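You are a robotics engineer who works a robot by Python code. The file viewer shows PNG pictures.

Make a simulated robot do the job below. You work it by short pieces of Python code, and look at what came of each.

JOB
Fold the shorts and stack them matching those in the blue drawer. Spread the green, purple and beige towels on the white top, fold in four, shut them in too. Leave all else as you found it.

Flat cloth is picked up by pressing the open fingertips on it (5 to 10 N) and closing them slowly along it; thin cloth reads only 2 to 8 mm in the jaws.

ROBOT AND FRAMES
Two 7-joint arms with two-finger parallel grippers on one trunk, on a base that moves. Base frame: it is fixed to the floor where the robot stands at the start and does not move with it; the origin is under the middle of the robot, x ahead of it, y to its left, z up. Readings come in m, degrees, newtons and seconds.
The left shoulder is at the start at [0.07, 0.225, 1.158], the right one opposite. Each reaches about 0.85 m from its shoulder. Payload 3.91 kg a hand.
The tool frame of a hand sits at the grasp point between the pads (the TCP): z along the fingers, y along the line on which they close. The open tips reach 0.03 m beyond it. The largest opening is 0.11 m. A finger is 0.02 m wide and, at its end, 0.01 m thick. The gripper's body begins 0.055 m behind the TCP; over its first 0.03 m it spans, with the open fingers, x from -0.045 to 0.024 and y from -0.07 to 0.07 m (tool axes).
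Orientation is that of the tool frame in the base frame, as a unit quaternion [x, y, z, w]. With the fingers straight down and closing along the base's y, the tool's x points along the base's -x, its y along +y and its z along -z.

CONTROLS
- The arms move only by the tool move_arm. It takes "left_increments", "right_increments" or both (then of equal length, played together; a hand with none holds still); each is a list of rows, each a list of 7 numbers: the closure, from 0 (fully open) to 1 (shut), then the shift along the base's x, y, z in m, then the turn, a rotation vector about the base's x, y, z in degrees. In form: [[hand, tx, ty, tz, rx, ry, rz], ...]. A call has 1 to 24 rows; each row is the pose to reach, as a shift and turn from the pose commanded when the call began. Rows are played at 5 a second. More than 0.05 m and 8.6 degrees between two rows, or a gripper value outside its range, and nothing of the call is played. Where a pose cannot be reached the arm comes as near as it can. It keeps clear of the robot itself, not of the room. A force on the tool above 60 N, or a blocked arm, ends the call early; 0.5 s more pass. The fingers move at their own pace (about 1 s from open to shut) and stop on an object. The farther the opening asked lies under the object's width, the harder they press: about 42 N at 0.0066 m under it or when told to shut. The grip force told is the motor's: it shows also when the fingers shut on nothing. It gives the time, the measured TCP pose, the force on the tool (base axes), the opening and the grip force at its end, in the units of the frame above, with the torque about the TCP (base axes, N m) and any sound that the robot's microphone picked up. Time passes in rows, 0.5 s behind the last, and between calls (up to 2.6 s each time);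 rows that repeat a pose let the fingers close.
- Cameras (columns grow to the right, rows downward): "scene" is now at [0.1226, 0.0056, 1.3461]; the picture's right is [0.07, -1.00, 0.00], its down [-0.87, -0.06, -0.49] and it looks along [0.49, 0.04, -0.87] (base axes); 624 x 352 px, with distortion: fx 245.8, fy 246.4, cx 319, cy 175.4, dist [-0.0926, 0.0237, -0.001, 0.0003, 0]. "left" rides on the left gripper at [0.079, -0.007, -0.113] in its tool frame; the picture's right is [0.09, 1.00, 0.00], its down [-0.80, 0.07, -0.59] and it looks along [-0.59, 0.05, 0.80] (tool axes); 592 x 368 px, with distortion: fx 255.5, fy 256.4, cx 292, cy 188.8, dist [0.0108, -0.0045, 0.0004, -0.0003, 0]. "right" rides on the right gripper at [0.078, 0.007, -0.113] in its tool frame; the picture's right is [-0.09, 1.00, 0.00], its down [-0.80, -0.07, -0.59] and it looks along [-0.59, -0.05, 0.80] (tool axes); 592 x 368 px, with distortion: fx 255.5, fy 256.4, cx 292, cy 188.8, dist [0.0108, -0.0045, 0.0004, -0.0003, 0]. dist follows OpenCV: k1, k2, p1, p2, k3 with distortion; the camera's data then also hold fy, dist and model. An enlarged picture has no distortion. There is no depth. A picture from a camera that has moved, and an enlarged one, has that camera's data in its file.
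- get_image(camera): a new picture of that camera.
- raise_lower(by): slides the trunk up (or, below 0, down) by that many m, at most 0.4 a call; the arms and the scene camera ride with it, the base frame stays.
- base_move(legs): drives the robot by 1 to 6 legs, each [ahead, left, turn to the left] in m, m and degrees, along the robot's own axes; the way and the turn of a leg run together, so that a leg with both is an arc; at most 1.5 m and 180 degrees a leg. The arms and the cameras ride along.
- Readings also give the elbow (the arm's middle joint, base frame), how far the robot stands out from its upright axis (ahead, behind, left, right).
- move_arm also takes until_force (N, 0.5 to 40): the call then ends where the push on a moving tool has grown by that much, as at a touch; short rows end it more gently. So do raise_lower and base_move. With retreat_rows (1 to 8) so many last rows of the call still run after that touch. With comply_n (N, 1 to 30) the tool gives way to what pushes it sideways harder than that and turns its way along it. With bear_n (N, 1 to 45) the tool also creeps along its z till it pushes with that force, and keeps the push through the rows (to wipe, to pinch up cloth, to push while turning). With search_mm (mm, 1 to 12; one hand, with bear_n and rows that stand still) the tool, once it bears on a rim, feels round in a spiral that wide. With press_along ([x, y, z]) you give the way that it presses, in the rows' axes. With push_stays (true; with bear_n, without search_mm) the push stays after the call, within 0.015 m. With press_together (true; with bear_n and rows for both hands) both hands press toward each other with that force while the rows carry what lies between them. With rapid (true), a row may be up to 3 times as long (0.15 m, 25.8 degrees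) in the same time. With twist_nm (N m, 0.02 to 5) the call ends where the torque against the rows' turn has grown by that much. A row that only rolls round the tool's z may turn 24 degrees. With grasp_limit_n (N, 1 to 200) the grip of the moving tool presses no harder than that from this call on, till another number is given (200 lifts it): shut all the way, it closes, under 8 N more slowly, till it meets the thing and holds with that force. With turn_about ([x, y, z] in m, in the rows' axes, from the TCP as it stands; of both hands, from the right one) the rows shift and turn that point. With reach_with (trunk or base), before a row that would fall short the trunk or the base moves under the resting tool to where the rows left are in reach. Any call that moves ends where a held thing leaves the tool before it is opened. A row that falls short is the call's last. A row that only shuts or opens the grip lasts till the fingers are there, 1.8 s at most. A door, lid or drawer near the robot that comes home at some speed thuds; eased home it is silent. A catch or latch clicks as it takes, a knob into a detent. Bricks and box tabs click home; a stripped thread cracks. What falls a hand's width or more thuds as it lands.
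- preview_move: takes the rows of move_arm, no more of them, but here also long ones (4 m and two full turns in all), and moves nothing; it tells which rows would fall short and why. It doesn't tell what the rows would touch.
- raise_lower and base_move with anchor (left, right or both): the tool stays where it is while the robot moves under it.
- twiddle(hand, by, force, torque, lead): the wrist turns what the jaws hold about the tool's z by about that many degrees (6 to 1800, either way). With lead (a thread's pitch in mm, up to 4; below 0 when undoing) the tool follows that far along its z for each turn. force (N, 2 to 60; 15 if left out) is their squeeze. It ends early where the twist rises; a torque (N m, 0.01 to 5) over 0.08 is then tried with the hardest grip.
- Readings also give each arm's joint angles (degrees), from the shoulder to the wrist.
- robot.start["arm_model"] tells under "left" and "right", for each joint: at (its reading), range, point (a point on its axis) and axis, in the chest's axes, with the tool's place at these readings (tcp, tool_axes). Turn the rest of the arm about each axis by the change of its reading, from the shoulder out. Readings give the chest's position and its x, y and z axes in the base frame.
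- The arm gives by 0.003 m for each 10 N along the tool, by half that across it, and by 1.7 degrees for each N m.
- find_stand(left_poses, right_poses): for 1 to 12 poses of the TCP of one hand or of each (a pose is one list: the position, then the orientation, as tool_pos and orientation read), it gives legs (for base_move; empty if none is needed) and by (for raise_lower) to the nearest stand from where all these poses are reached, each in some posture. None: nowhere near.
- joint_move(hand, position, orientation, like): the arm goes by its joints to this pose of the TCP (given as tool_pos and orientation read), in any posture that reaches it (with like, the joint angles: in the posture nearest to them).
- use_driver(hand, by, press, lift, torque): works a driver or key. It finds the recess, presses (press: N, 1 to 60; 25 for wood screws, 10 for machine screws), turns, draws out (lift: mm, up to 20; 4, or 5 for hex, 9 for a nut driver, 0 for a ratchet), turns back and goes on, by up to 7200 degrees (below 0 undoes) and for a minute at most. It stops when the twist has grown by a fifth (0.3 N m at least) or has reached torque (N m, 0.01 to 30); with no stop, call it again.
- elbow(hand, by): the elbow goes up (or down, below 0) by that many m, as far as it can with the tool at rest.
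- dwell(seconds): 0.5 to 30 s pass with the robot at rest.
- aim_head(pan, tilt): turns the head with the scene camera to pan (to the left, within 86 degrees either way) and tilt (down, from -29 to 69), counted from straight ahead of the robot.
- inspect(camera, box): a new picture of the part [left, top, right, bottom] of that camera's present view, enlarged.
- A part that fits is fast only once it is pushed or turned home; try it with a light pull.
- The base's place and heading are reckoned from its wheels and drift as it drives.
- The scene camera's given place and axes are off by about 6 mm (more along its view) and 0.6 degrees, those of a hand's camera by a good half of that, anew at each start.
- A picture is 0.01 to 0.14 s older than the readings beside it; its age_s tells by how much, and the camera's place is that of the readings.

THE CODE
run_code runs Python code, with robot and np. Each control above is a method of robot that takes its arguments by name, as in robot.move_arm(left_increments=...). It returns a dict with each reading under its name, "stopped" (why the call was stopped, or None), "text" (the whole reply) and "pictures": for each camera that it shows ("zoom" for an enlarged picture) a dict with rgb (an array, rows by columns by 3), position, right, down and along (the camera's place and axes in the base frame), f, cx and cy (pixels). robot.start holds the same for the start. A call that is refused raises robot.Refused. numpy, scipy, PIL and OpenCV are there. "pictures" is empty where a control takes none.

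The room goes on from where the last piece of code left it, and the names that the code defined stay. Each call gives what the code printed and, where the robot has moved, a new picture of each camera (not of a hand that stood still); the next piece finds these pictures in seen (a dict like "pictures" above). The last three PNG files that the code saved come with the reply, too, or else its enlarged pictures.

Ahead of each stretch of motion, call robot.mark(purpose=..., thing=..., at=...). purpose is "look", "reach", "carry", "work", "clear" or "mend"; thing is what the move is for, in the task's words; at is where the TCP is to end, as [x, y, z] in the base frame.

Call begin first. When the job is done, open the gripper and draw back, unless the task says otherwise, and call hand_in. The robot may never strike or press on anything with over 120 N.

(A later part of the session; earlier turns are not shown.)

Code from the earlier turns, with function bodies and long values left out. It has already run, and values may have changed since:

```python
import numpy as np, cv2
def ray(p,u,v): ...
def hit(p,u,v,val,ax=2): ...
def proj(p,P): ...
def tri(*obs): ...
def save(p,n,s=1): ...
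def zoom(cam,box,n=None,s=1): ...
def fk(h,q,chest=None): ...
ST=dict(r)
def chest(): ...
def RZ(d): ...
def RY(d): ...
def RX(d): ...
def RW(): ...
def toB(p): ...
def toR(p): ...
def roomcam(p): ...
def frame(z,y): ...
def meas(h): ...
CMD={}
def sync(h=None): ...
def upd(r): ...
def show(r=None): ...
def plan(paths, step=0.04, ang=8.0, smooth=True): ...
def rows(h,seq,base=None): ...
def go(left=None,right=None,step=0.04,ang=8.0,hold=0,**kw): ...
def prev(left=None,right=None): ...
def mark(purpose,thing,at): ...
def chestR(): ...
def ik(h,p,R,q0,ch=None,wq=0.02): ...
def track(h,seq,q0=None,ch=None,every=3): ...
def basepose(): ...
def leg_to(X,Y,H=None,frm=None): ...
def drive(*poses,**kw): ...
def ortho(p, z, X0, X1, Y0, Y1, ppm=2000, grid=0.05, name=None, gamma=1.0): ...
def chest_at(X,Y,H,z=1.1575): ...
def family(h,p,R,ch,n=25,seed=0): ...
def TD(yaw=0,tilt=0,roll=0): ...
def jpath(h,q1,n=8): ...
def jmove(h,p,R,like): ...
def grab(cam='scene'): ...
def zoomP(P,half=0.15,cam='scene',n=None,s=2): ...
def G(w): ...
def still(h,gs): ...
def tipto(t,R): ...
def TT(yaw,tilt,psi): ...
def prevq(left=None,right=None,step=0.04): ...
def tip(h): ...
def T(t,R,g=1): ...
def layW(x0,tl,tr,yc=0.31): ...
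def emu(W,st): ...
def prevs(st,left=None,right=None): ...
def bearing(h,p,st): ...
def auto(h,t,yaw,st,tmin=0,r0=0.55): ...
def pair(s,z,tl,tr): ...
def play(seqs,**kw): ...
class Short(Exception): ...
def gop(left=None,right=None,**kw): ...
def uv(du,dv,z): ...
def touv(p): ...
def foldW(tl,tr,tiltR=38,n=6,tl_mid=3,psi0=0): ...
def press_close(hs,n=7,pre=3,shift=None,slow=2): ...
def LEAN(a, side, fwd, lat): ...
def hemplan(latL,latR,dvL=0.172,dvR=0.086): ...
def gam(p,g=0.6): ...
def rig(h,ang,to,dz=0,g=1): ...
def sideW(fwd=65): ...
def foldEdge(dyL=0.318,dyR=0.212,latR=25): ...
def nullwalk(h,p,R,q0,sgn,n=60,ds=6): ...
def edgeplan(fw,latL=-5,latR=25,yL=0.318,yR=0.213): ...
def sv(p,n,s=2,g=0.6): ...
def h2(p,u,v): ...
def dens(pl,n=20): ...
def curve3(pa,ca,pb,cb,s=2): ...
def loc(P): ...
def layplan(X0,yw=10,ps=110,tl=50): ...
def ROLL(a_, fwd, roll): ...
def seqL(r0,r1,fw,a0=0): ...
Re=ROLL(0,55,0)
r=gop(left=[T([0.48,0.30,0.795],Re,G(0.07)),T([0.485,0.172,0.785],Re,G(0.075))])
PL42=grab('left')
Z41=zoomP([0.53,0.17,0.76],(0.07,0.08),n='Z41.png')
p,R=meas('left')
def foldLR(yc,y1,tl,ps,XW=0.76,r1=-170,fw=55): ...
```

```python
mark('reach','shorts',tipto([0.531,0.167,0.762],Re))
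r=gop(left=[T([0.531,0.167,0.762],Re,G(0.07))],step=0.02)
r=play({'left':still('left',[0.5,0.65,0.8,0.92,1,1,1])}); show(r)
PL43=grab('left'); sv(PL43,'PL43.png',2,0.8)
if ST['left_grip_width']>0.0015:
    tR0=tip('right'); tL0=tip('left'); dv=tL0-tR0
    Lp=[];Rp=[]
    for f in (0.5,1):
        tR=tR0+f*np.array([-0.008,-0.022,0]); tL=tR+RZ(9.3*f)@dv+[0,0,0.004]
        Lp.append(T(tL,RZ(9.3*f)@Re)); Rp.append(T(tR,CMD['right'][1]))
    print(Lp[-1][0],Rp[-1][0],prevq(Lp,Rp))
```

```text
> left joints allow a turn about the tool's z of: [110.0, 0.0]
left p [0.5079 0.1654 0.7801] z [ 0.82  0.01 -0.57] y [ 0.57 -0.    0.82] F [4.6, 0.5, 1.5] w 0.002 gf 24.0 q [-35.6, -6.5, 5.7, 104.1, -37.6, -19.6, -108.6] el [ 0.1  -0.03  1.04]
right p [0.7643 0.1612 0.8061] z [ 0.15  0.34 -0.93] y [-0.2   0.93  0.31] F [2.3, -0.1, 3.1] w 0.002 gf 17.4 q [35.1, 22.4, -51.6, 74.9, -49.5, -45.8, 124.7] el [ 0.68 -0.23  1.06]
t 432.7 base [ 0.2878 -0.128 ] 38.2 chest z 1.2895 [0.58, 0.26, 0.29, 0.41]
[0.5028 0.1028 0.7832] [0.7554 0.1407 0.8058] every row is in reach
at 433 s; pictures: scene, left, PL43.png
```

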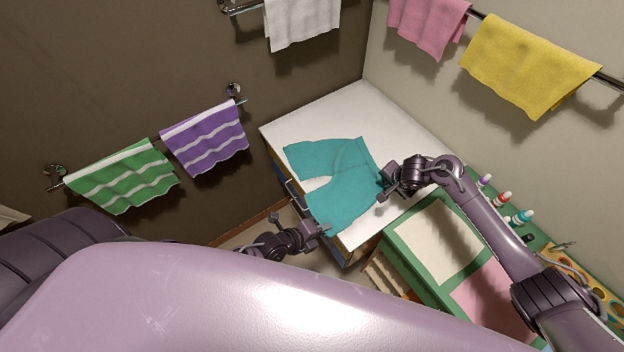

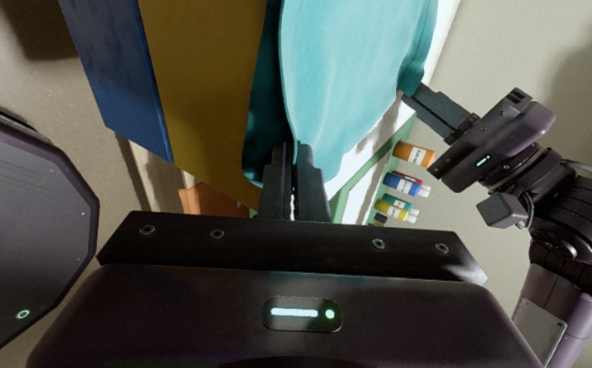

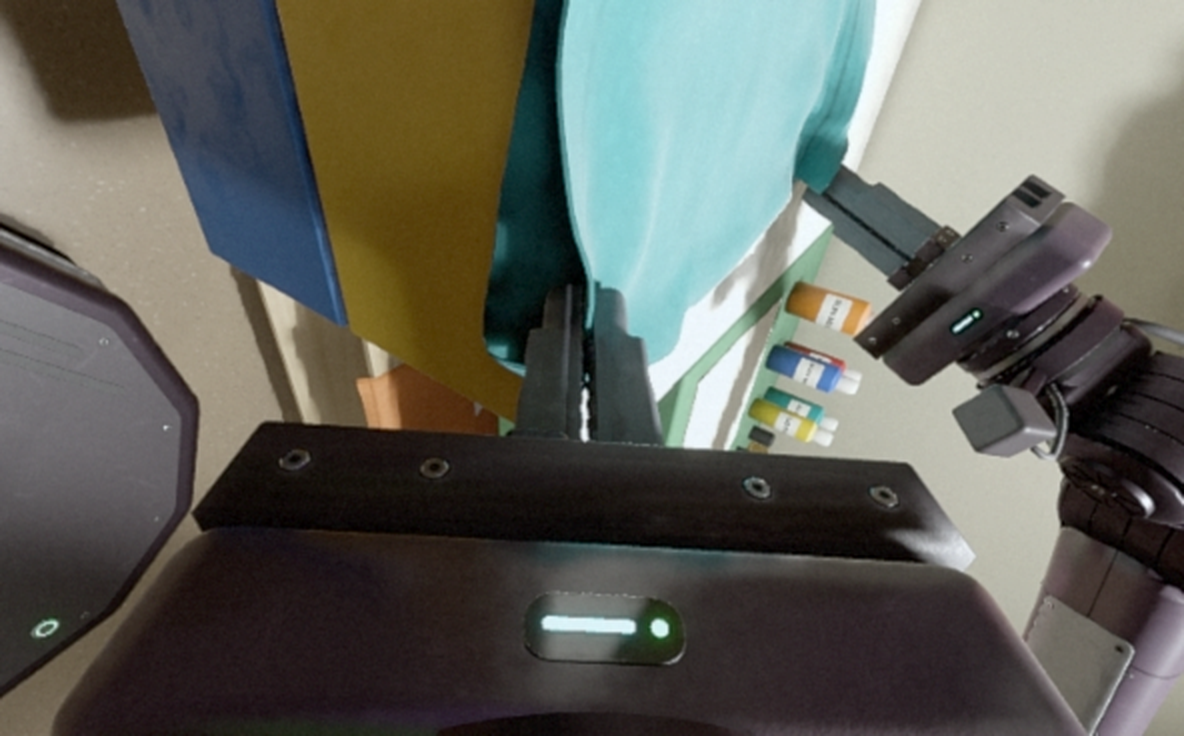

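```python
def LT(l,R,w):
    # waypoint from the position of the lower fingertip's inner edge (lower = smaller z), opening w
    y=R[:,1]*np.sign(R[2,1]); return T(np.array(l,float)+y*w/2,R,G(w))
mark('mend','shorts',tipto([0.538,0.165,0.78],Re))
p,R=CMD['left']
r=play({'left':still('left',[0.8,G(0.05),G(0.05)])})
W_=[LT([0.497,0.165,0.745],Re,0.05),LT([0.500,0.165,0.722],Re,0.06),LT([0.530,0.165,0.720],Re,0.06),LT([0.531,0.165,0.748],Re,0.05),LT([0.531,0.165,0.770],Re,0.034)]
r=gop(left=W_,step=0.012)
PL43=grab('left'); sv(PL43,'PL43.png',2,0.8)
r=play({'left':still('left',[0.85,1,1,1])}); show(r)
PL44=grab('left'); sv(PL44,'PL44.png',2,0.8)
```

```text
> left joints allow a turn about the tool's z of: [110.0, 0.0]
left p [0.5179 0.1632 0.8012] z [ 0.82  0.   -0.57] y [ 0.57 -0.    0.82] F [2.9, 2.0, -0.6] w 0.0033 gf 18.5 q [-36.2, -7.4, 4.7, 108.0, -37.5, -22.8, -107.2] el [ 0.1  -0.03  1.04]
right p [0.7642 0.1613 0.8062] z [ 0.15  0.34 -0.93] y [-0.2   0.93  0.31] F [2.5, 0.3, 2.1] w 0.002 gf 17.6 q [35.1, 22.4, -51.5, 75.0, -49.6, -45.9, 124.8] el [ 0.68 -0.23  1.06]
t 442.7 base [ 0.2878 -0.128 ] 38.2 chest z 1.289 [0.58, 0.26, 0.29, 0.41]
at 443 s; pictures: scene, left, PL43.png, PL44.png
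```

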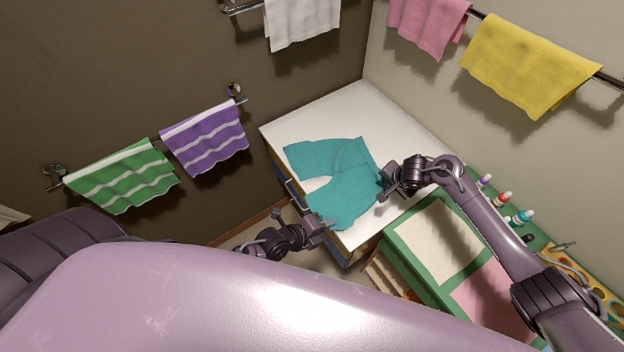

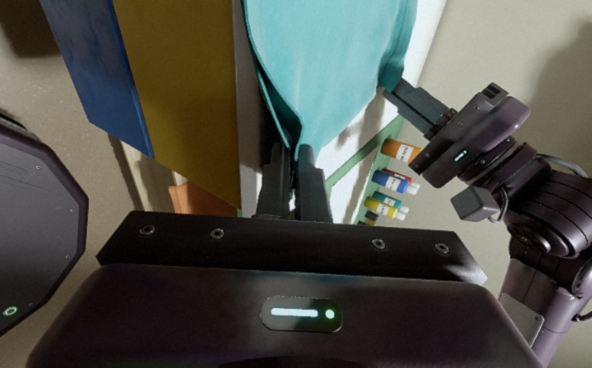

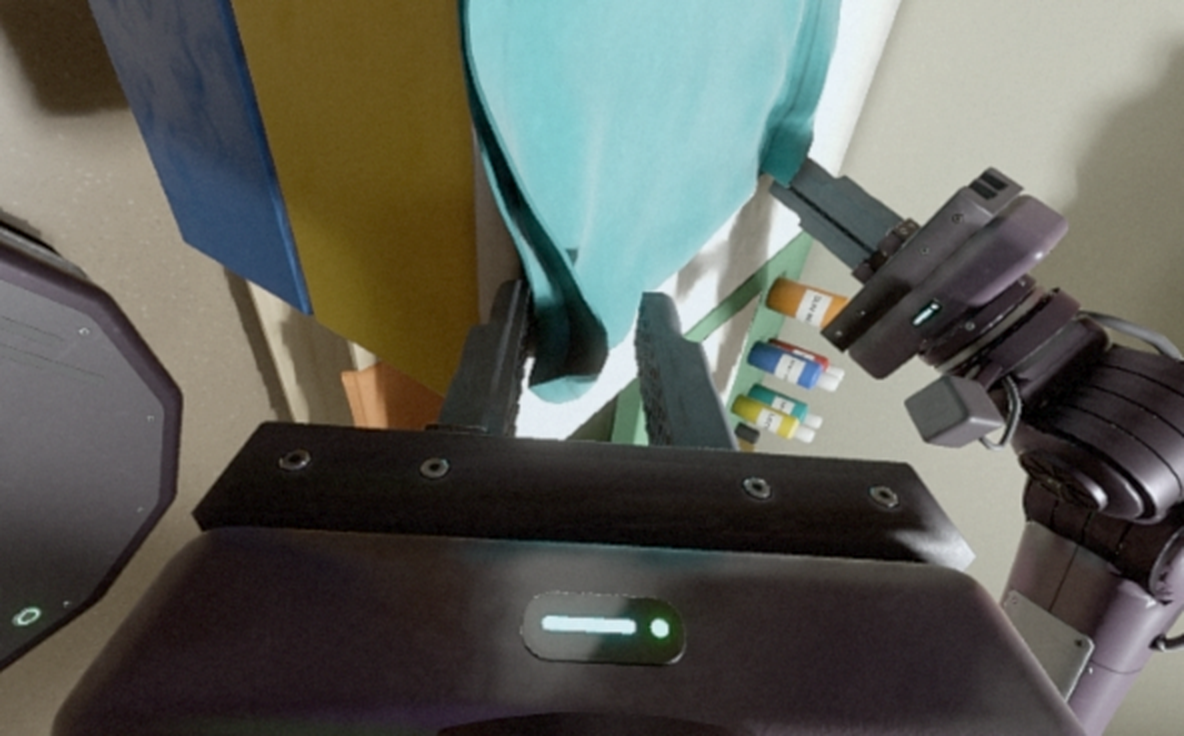

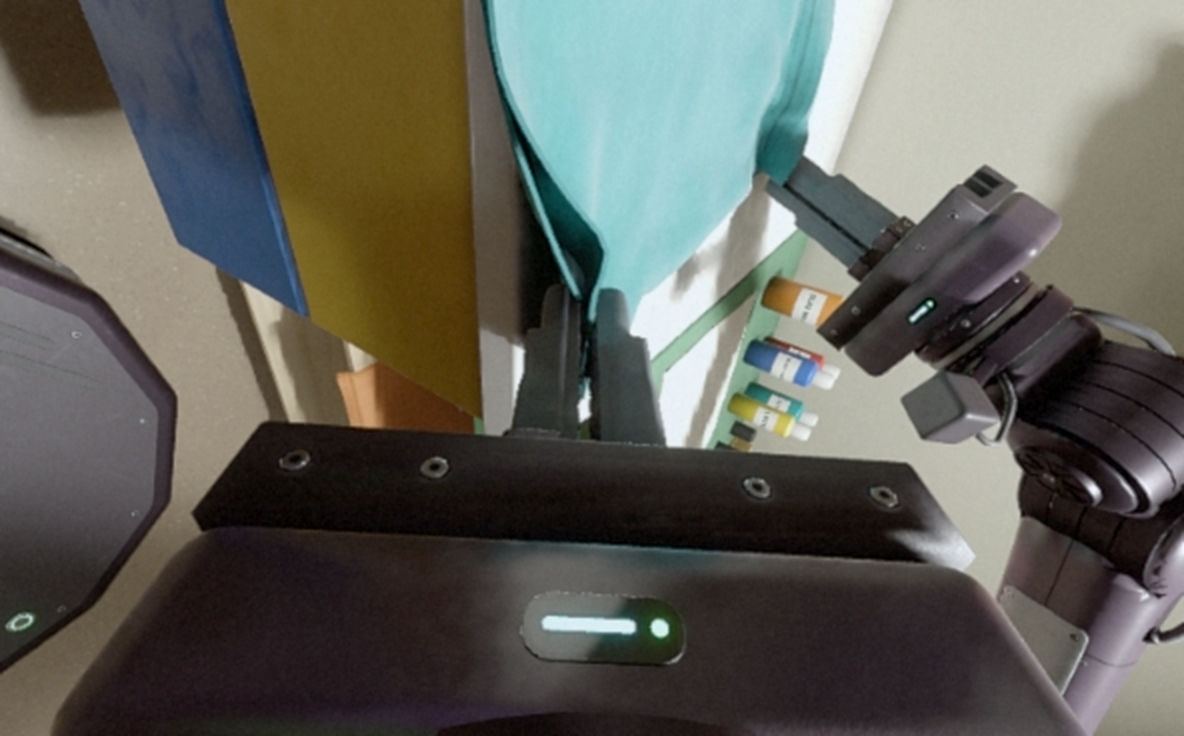

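```python
tR0=tip('right'); tL0=tip('left'); dv=tL0-tR0; print(tR0,tL0)
Lp=[];Rp=[]
for f in (0.5,1):
    tR=tR0+f*np.array([-0.010,-0.022,0]); tL=tR+RZ(9.3*f)@dv; tL[2]=0.776; tL[0]-=0.003
    Lp.append(T(tL,RZ(9.3*f)@Re)); Rp.append(T(tR,CMD['right'][1]))
mark('work','shorts',Lp[-1][0])
r=gop(left=Lp,right=Rp,step=0.010); show(r)
Z42=zoomP([0.66,0.26,0.76],(0.2,0.24),n='Z42.png')
ortho(Z42,0.763,0.46,0.88,0.02,0.54,ppm=2200,grid=0.05,name='o1.png',gamma=0.8); print(tip('left'),tip('right'))
```

```text
[0.768 0.173 0.778] [0.5408 0.165  0.7839]
  > left joints allow a turn about the tool's z of: [110.0, 0.0]
  > right joints allow a turn about the tool's z of: [130.0, -360.0]
left p [0.5094 0.1012 0.7938] z [ 0.81  0.13 -0.58] y [0.57 0.09 0.82] F [4.1, 4.2, -0.5] w 0.0033 gf 18.8 q [-47.1, -8.5, -9.5, 109.6, -15.4, -14.7, -113.8] el [ 0.07 -0.07  1.07]
right p [0.7537 0.1403 0.8064] z [ 0.15  0.34 -0.93] y [-0.2   0.93  0.31] F [2.2, 0.0, 4.1] w 0.002 gf 17.4 q [32.1, 25.8, -51.2, 80.7, -50.0, -46.7, 126.5] el [ 0.68 -0.25  1.06]
t 445.1 base [ 0.2878 -0.128 ] 38.2 chest z 1.2893 [0.56, 0.26, 0.29, 0.42]
[0.532  0.1064 0.776 ] [0.758 0.151 0.778]
at 445 s; pictures: scene, right, left, Z42.png, o1.png
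```

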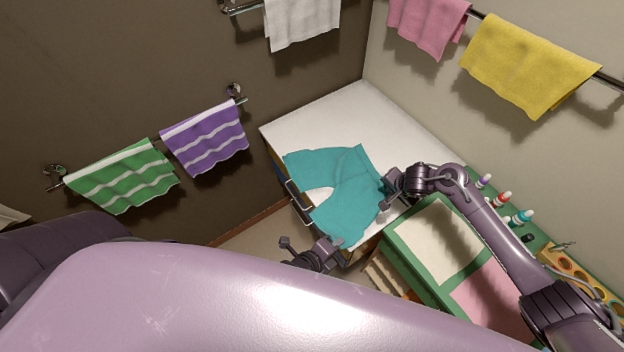

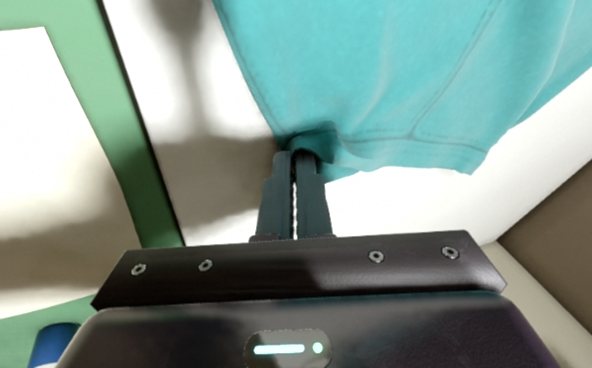

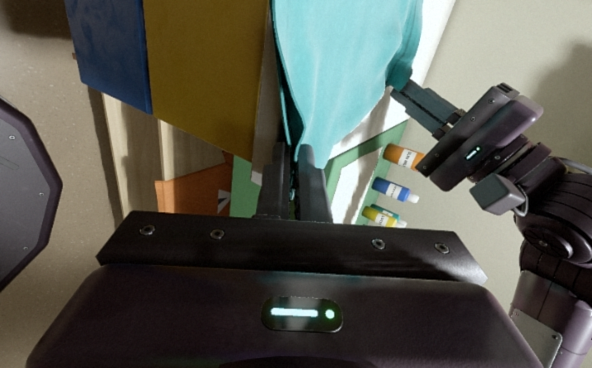

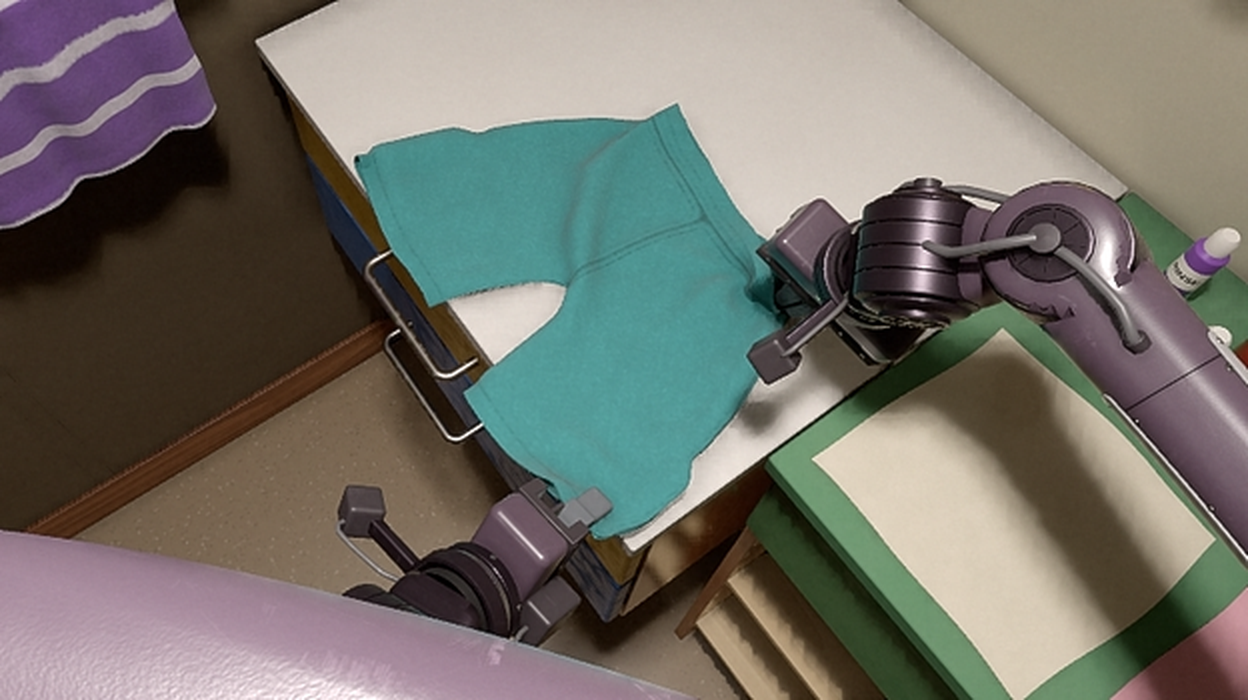

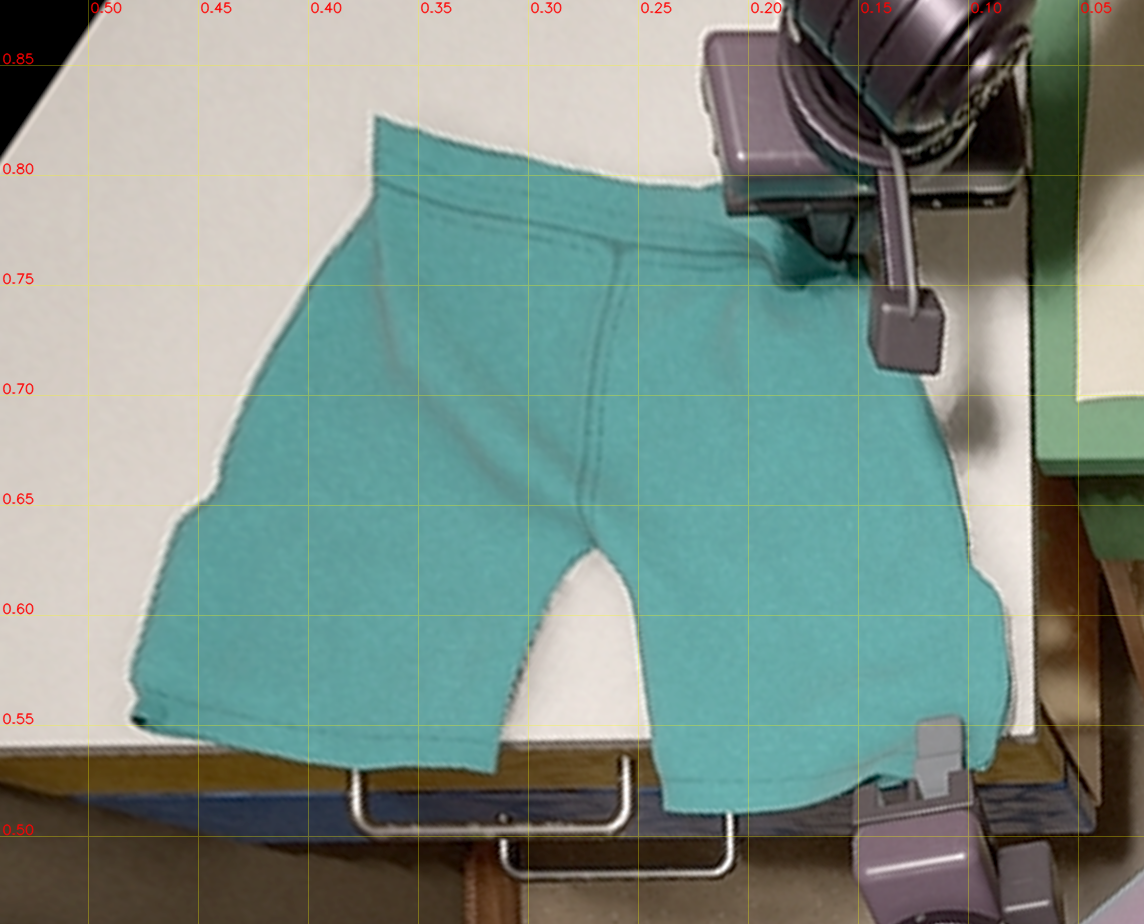

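```python
Lp=[T(tip('left')+[-0.02,-0.02,0],RZ(13)@Re)]; Rp=[T(tip('right')+[-0.021,0.002,0],CMD['right'][1])]
mark('work','shorts',Lp[-1][0])
r=gop(left=Lp,right=Rp,step=0.008); show(r)
Z42=zoomP([0.66,0.26,0.76],(0.2,0.24),n='Z42.png')
ortho(Z42,0.763,0.46,0.88,0.02,0.54,ppm=2200,grid=0.05,name='o1.png',gamma=0.8); print(tip('left'),tip('right'))
```

```text
> left joints allow a turn about the tool's z of: [100.0, -10.0]
  > right joints allow a turn about the tool's z of: [130.0, -360.0]
left p [0.4904 0.0796 0.7938] z [ 0.8   0.18 -0.58] y [0.56 0.13 0.82] F [3.2, 3.0, -0.2] w 0.0033 gf 17.7 q [-52.0, -7.1, -14.1, 110.6, -8.3, -9.9, -114.3] el [ 0.06 -0.08  1.09]
right p [0.7323 0.1421 0.8058] z [ 0.15  0.34 -0.93] y [-0.2   0.93  0.31] F [2.0, -1.6, 3.7] w 0.002 gf 17.4 q [30.7, 25.2, -52.0, 83.1, -49.3, -48.9, 127.7] el [ 0.67 -0.25  1.06]
t 446.4 base [ 0.2878 -0.128 ] 38.2 chest z 1.2895 [0.54, 0.26, 0.28, 0.42]
[0.512  0.0864 0.776 ] [0.737 0.153 0.778]
at 446 s; pictures: scene, right, left, Z42.png, o1.png
```

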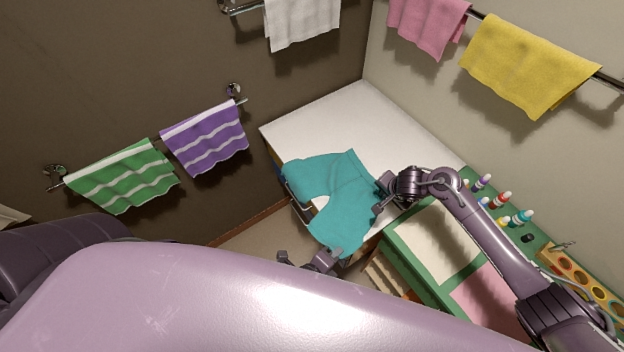

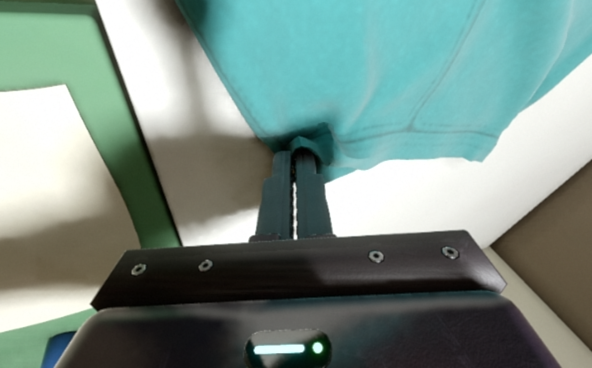

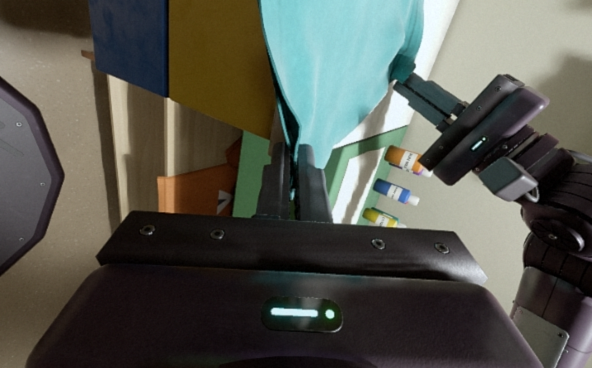

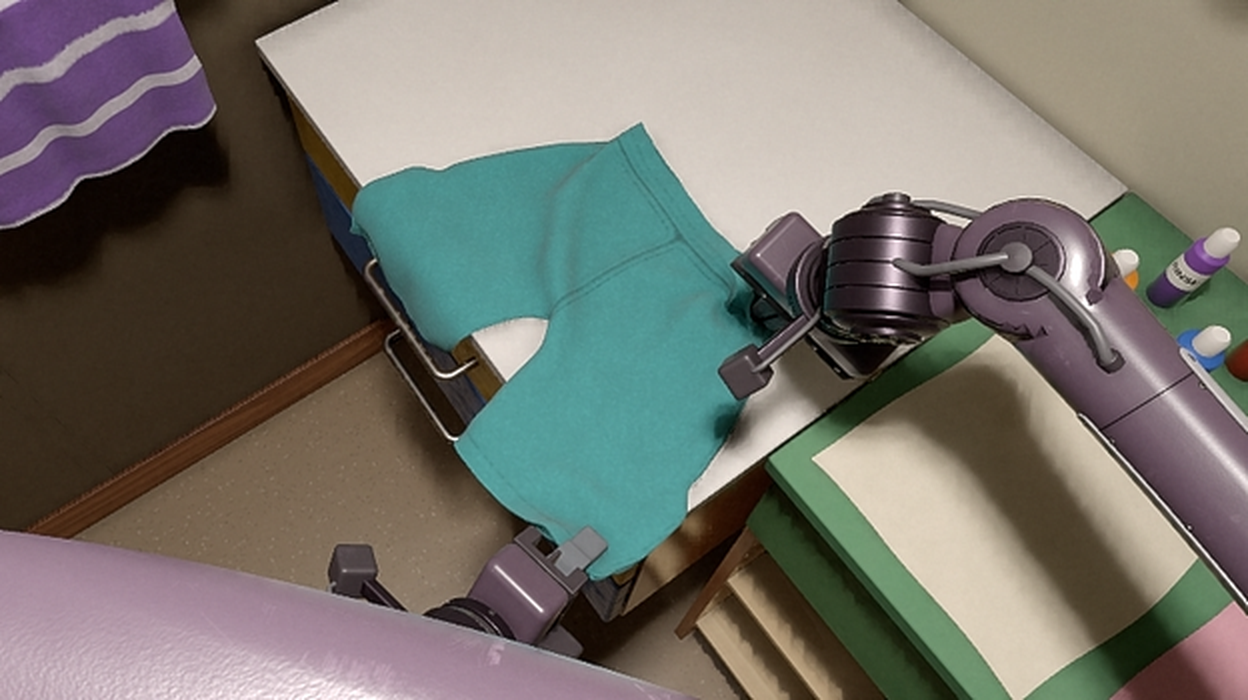

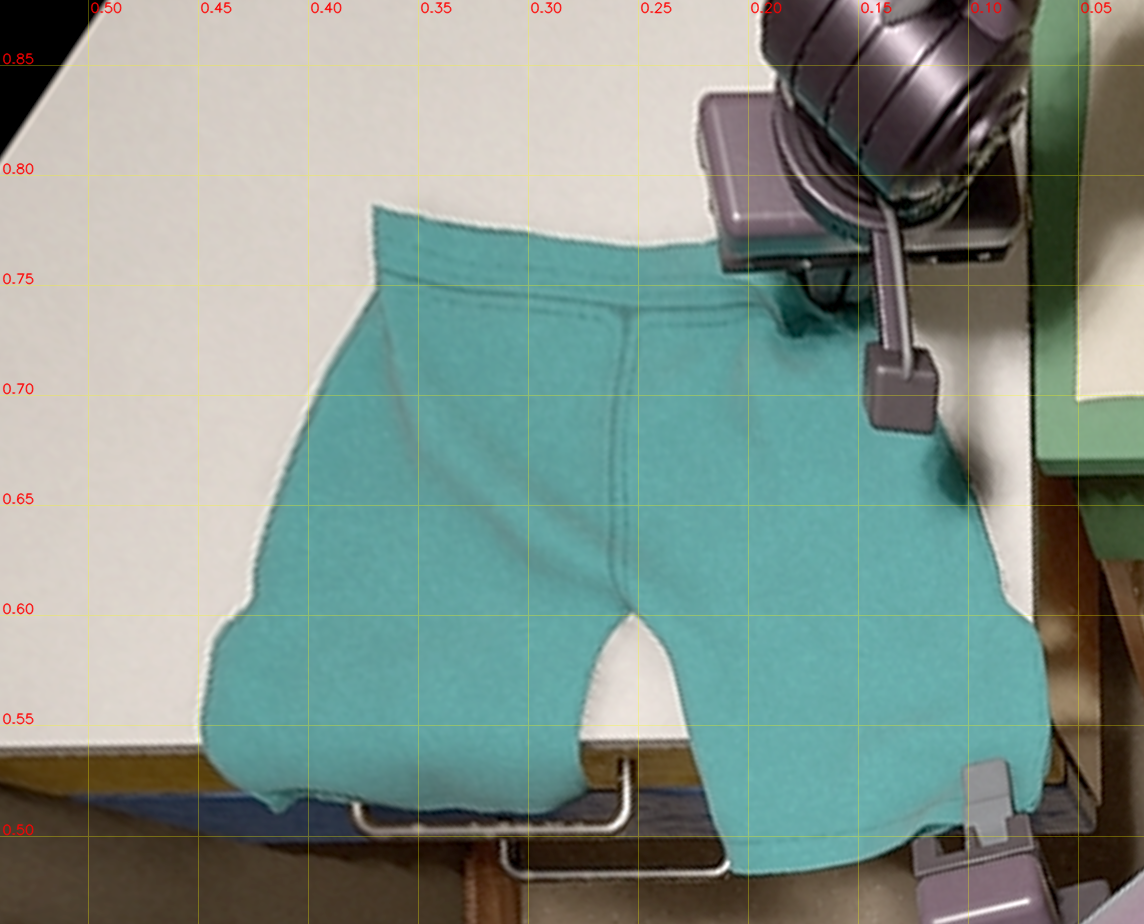

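```python
Lp=[T(tip('left')+[0.032,0.012,0.002],RZ(10)@Re)]; Rp=[T(tip('right')+[0.035,-0.004,0],CMD['right'][1])]
mark('work','shorts',Lp[-1][0])
r=gop(left=Lp,right=Rp,step=0.008); show(r)
Z42=zoomP([0.66,0.26,0.76],(0.2,0.24),n='Z42.png')
ortho(Z42,0.763,0.46,0.88,0.02,0.54,ppm=2200,grid=0.05,name='o1.png',gamma=0.8); print(tip('left'),tip('right'))
```

```text
> left joints allow a turn about the tool's z of: [140.0, 0.0]
  > right joints allow a turn about the tool's z of: [130.0, -360.0]
left p [0.5215 0.0922 0.7951] z [ 0.81  0.14 -0.57] y [0.57 0.1  0.82] F [2.6, 2.4, -2.2] w 0.0033 gf 18.2 q [-45.8, -6.6, -14.1, 108.9, -9.8, -14.4, -113.1] el [ 0.07 -0.06  1.07]
right p [0.7672 0.1383 0.8058] z [ 0.15  0.34 -0.93] y [-0.2   0.93  0.31] F [1.4, 2.2, 2.7] w 0.002 gf 17.7 q [33.4, 26.4, -51.4, 79.0, -50.3, -44.8, 126.0] el [ 0.68 -0.25  1.07]
t 448.0 base [ 0.2878 -0.128 ] 38.2 chest z 1.2891 [0.56, 0.26, 0.28, 0.43]
[0.544  0.0984 0.778 ] [0.772 0.149 0.778]
at 448 s; pictures: scene, right, left, Z42.png, o1.png
```

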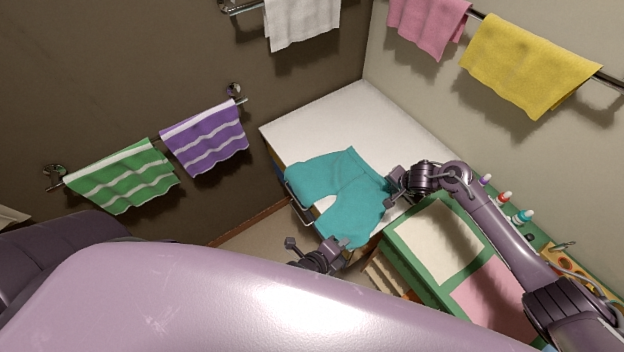

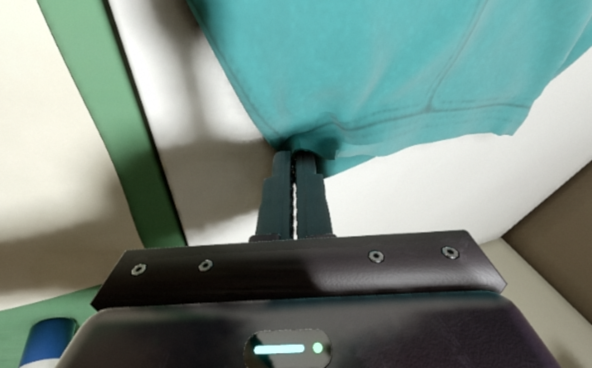

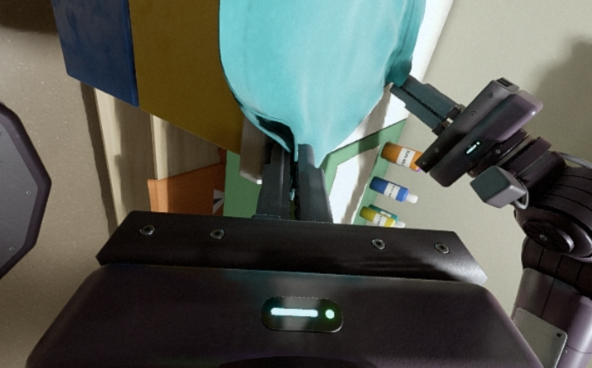

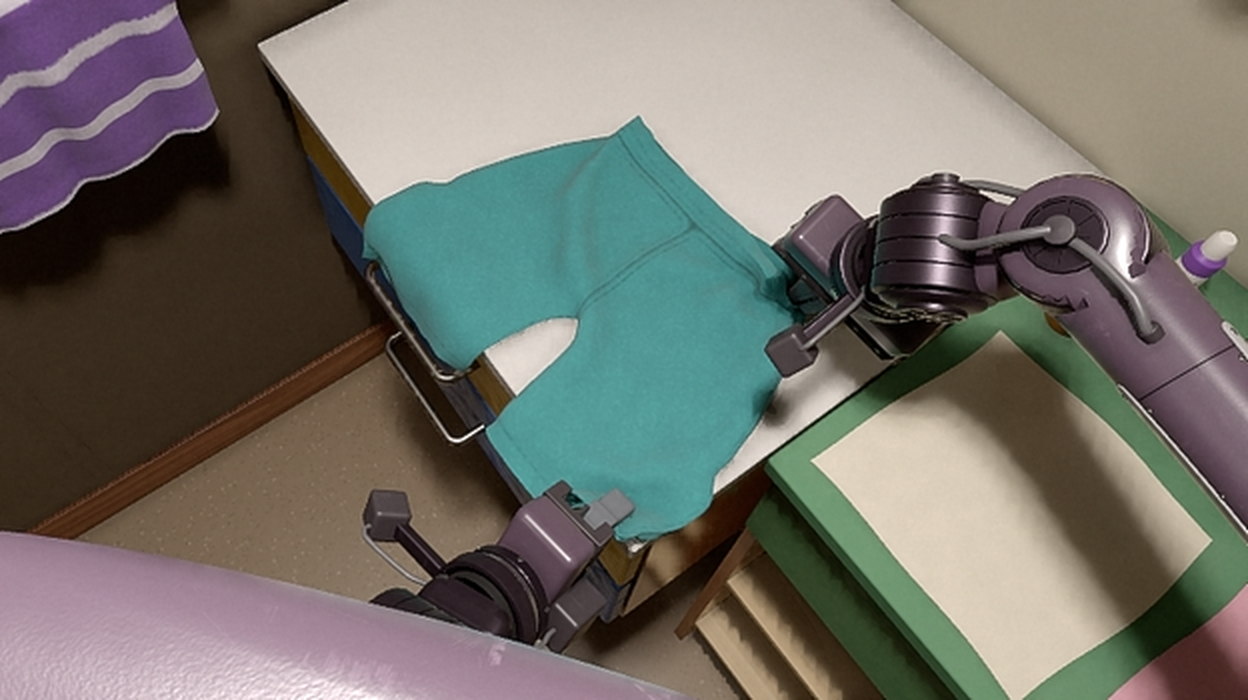

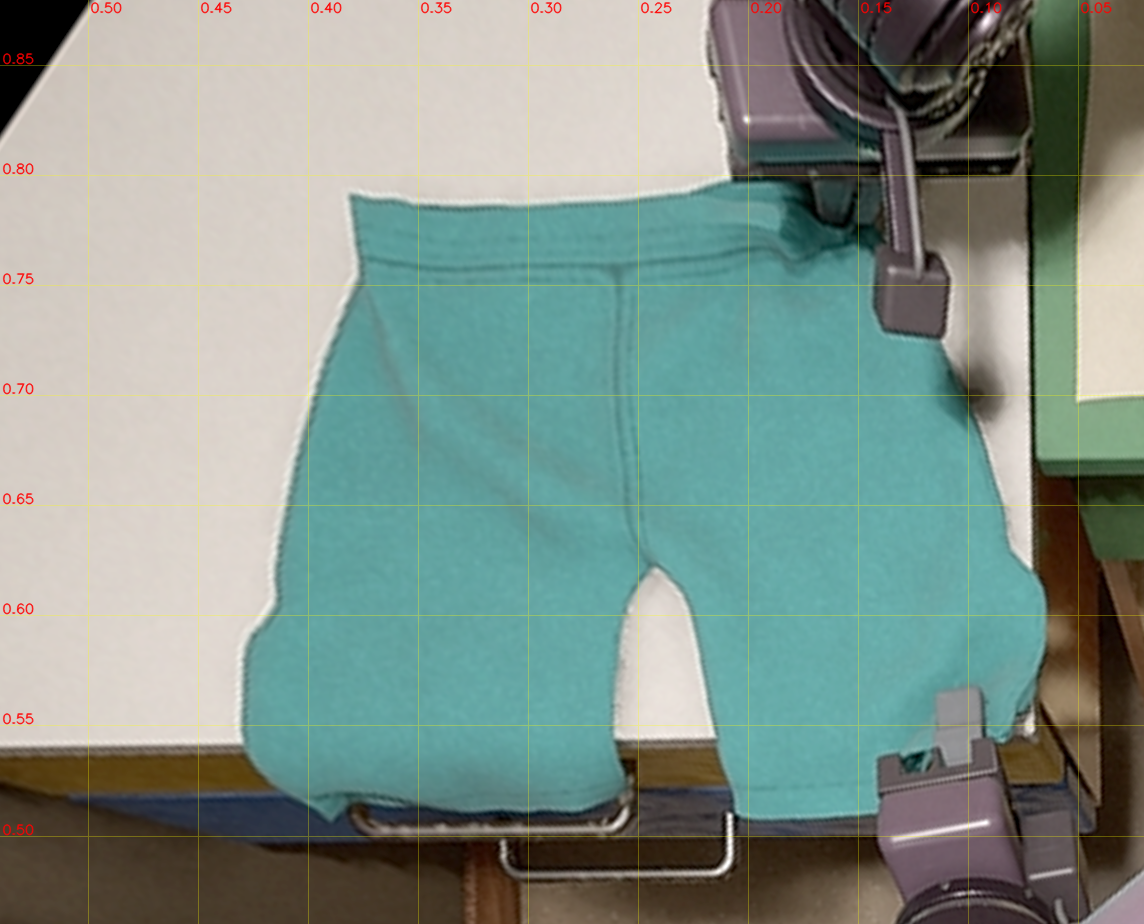

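```python
Lp=[T(tip('left')+[0.0,0.004,0.0],RZ(4)@Re)]; Rp=[T(tip('right')+[0.006,-0.026,0],RZ(-6)@CMD['right'][1])]
mark('work','shorts',Rp[-1][0])
r=gop(left=Lp,right=Rp,step=0.007); show(r)
Z42=zoomP([0.66,0.26,0.76],(0.2,0.24),n='Z42.png')
ortho(Z42,0.763,0.46,0.88,0.02,0.54,ppm=2200,grid=0.05,name='o1.png',gamma=0.8); print(tip('left'),tip('right'))
```

```text
> left joints allow a turn about the tool's z of: [110.0, -20.0]
  > right joints allow a turn about the tool's z of: [140.0, -360.0]
left p [0.5213 0.0994 0.7955] z [ 0.82  0.06 -0.58] y [0.58 0.04 0.82] F [2.8, 3.9, -0.9] w 0.0033 gf 18.0 q [-43.0, -2.2, -12.1, 109.3, -16.2, -17.2, -109.6] el [ 0.06 -0.04  1.06]
right p [0.7724 0.1126 0.8062] z [ 0.18  0.33 -0.93] y [-0.1   0.94  0.31] F [2.0, 0.5, 0.9] w 0.002 gf 17.4 q [29.9, 29.6, -49.1, 83.6, -49.7, -47.3, 130.7] el [ 0.68 -0.28  1.06]
t 449.2 base [ 0.2878 -0.128 ] 38.2 chest z 1.2891 [0.56, 0.26, 0.28, 0.44]
[0.544  0.1024 0.778 ] [0.778 0.123 0.778]
at 449 s; pictures: scene, right, left, Z42.png, o1.png
```

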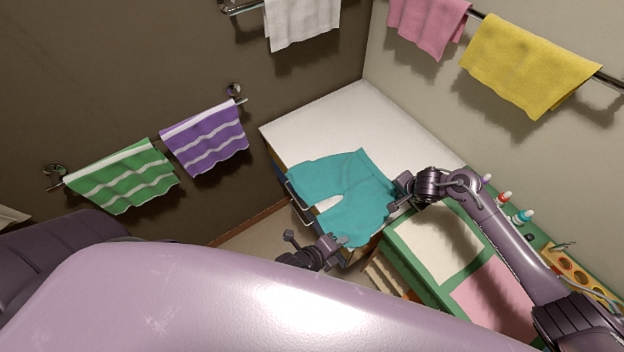

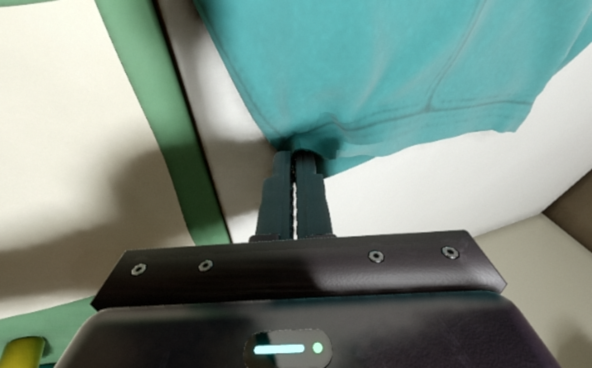

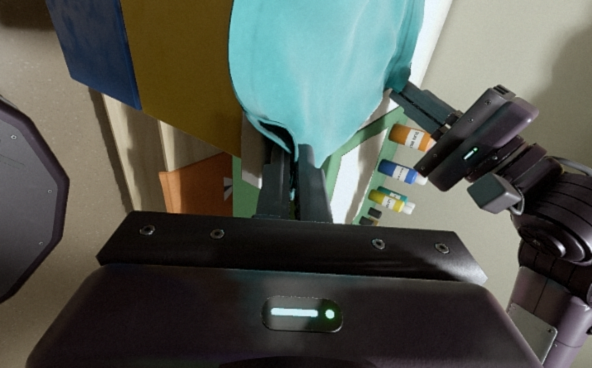

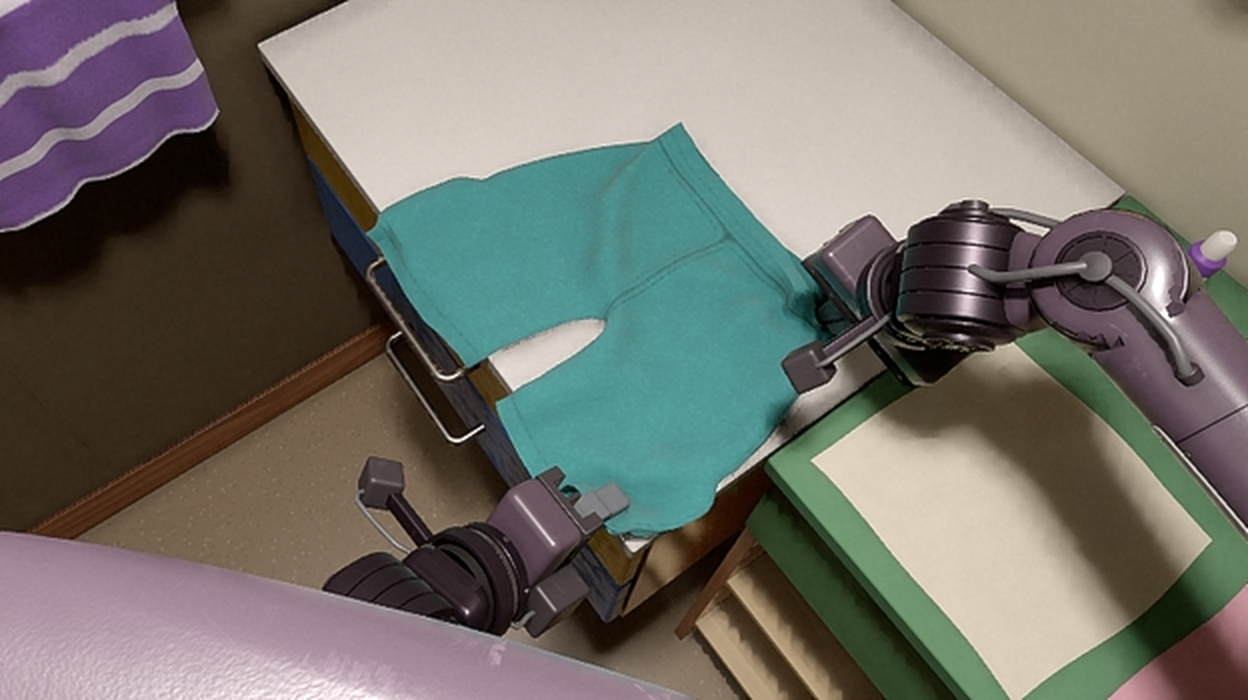

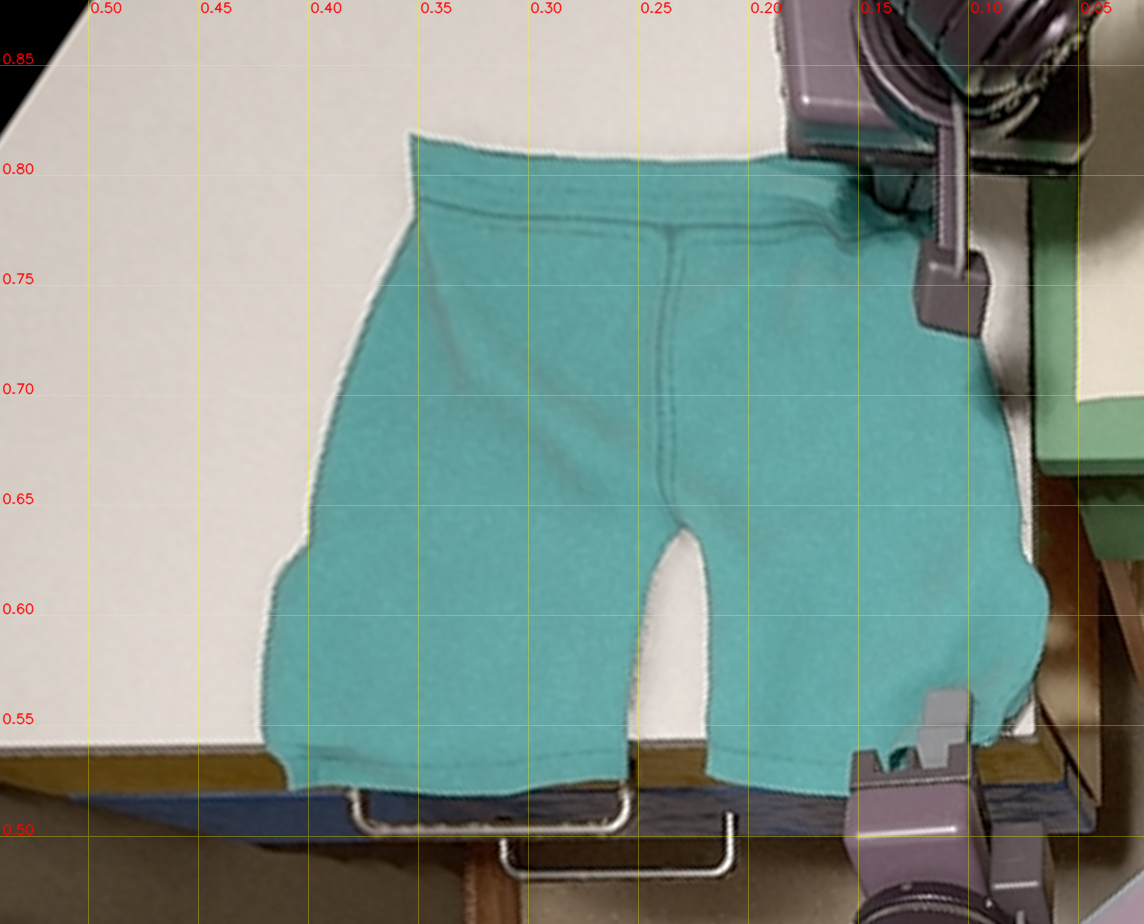

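```python
hy=[(0.125,0.83),(0.175,0.885),(0.245,0.905),(0.315,0.885),(0.365,0.835),(0.386,0.787)]
wy=[(0.14,0.82),(0.18,0.855),(0.235,0.868),(0.29,0.855),(0.328,0.82),(0.343,0.786)]
def foldpath(y1,tl,ps,r1=-172):
    WL=[];WR=[]
    for k in range(6):
        f=(k+1)/6
        WL.append(T([0.542-0.004*f,*hy[k]],ROLL(0,55+10*np.sin(np.pi*f),r1*f)))
        WR.append(T([0.778+0.004*f,*wy[k]],TT(4+(y1-4)*f,22+(tl-22)*min(1,1.3*f),62+(ps-62)*f)))
    return WL,WR
for y1,tl,ps in ((-120,40,72),(-105,40,72),(-90,40,72),(-90,42,80),(-80,45,80)):
    WL,WR=foldpath(y1,tl,ps); t_=prevq(WL,WR); print(y1,tl,ps,t_[:200])
    if 'every row' in t_: break
mark('work','shorts',WL[-1][0])
r=gop(left=WL,right=WR,step=0.025); show(r)
Z43=zoomP([0.66,0.30,0.76],(0.2,0.2),n='Z43.png')
ortho(Z43,0.768,0.46,0.88,0.12,0.54,ppm=2200,grid=0.05,name='o1.png',gamma=0.8); print(tip('left'),tip('right'))
```

```text
-120 40 72 right hand would fall short: row 19, 20, 21, 22 (row 19: the arm would meet the robot's body; short by 0.005 m and 3.0 degrees; another posture of the arm reaches the last pose; with reach_with the ro
-105 40 72 right hand would fall short: row 22 (row 22: the arm would meet the robot's body; short by 0.004 m and 2.0 degrees; another posture of the arm reaches the last pose; with reach_with the robot looks fo
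-90 40 72 every row is in reach
  > left joints allow a turn about the tool's z of: [300.0, -90.0]
  > right joints allow a turn about the tool's z of: [0.0, -360.0]
left p [0.5153 0.3853 0.8046] z [ 0.82 -0.   -0.58] y [-0.57  0.14 -0.81] F [3.7, 3.3, -0.3] w 0.0033 gf 18.5 q [-1.5, 0.8, 34.1, 81.1, -66.9, -30.2, 71.5] el [0.2  0.11 0.99]
right p [0.7765 0.3248 0.8089] z [ 0.2   0.61 -0.77] y [ 0.98 -0.07  0.2 ] F [1.8, -0.1, 4.4] w 0.002 gf 17.7 q [31.9, -11.5, -19.0, 44.1, -9.8, -37.8, 159.5] el [ 0.58 -0.1   1.05]
t 454.9 base [ 0.2878 -0.128 ] 38.2 chest z 1.2901 [0.69, 0.26, 0.45, 0.29]
[0.538 0.386 0.787] [0.782 0.343 0.786]
at 455 s; pictures: scene, right, left, Z43.png, o1.png
```

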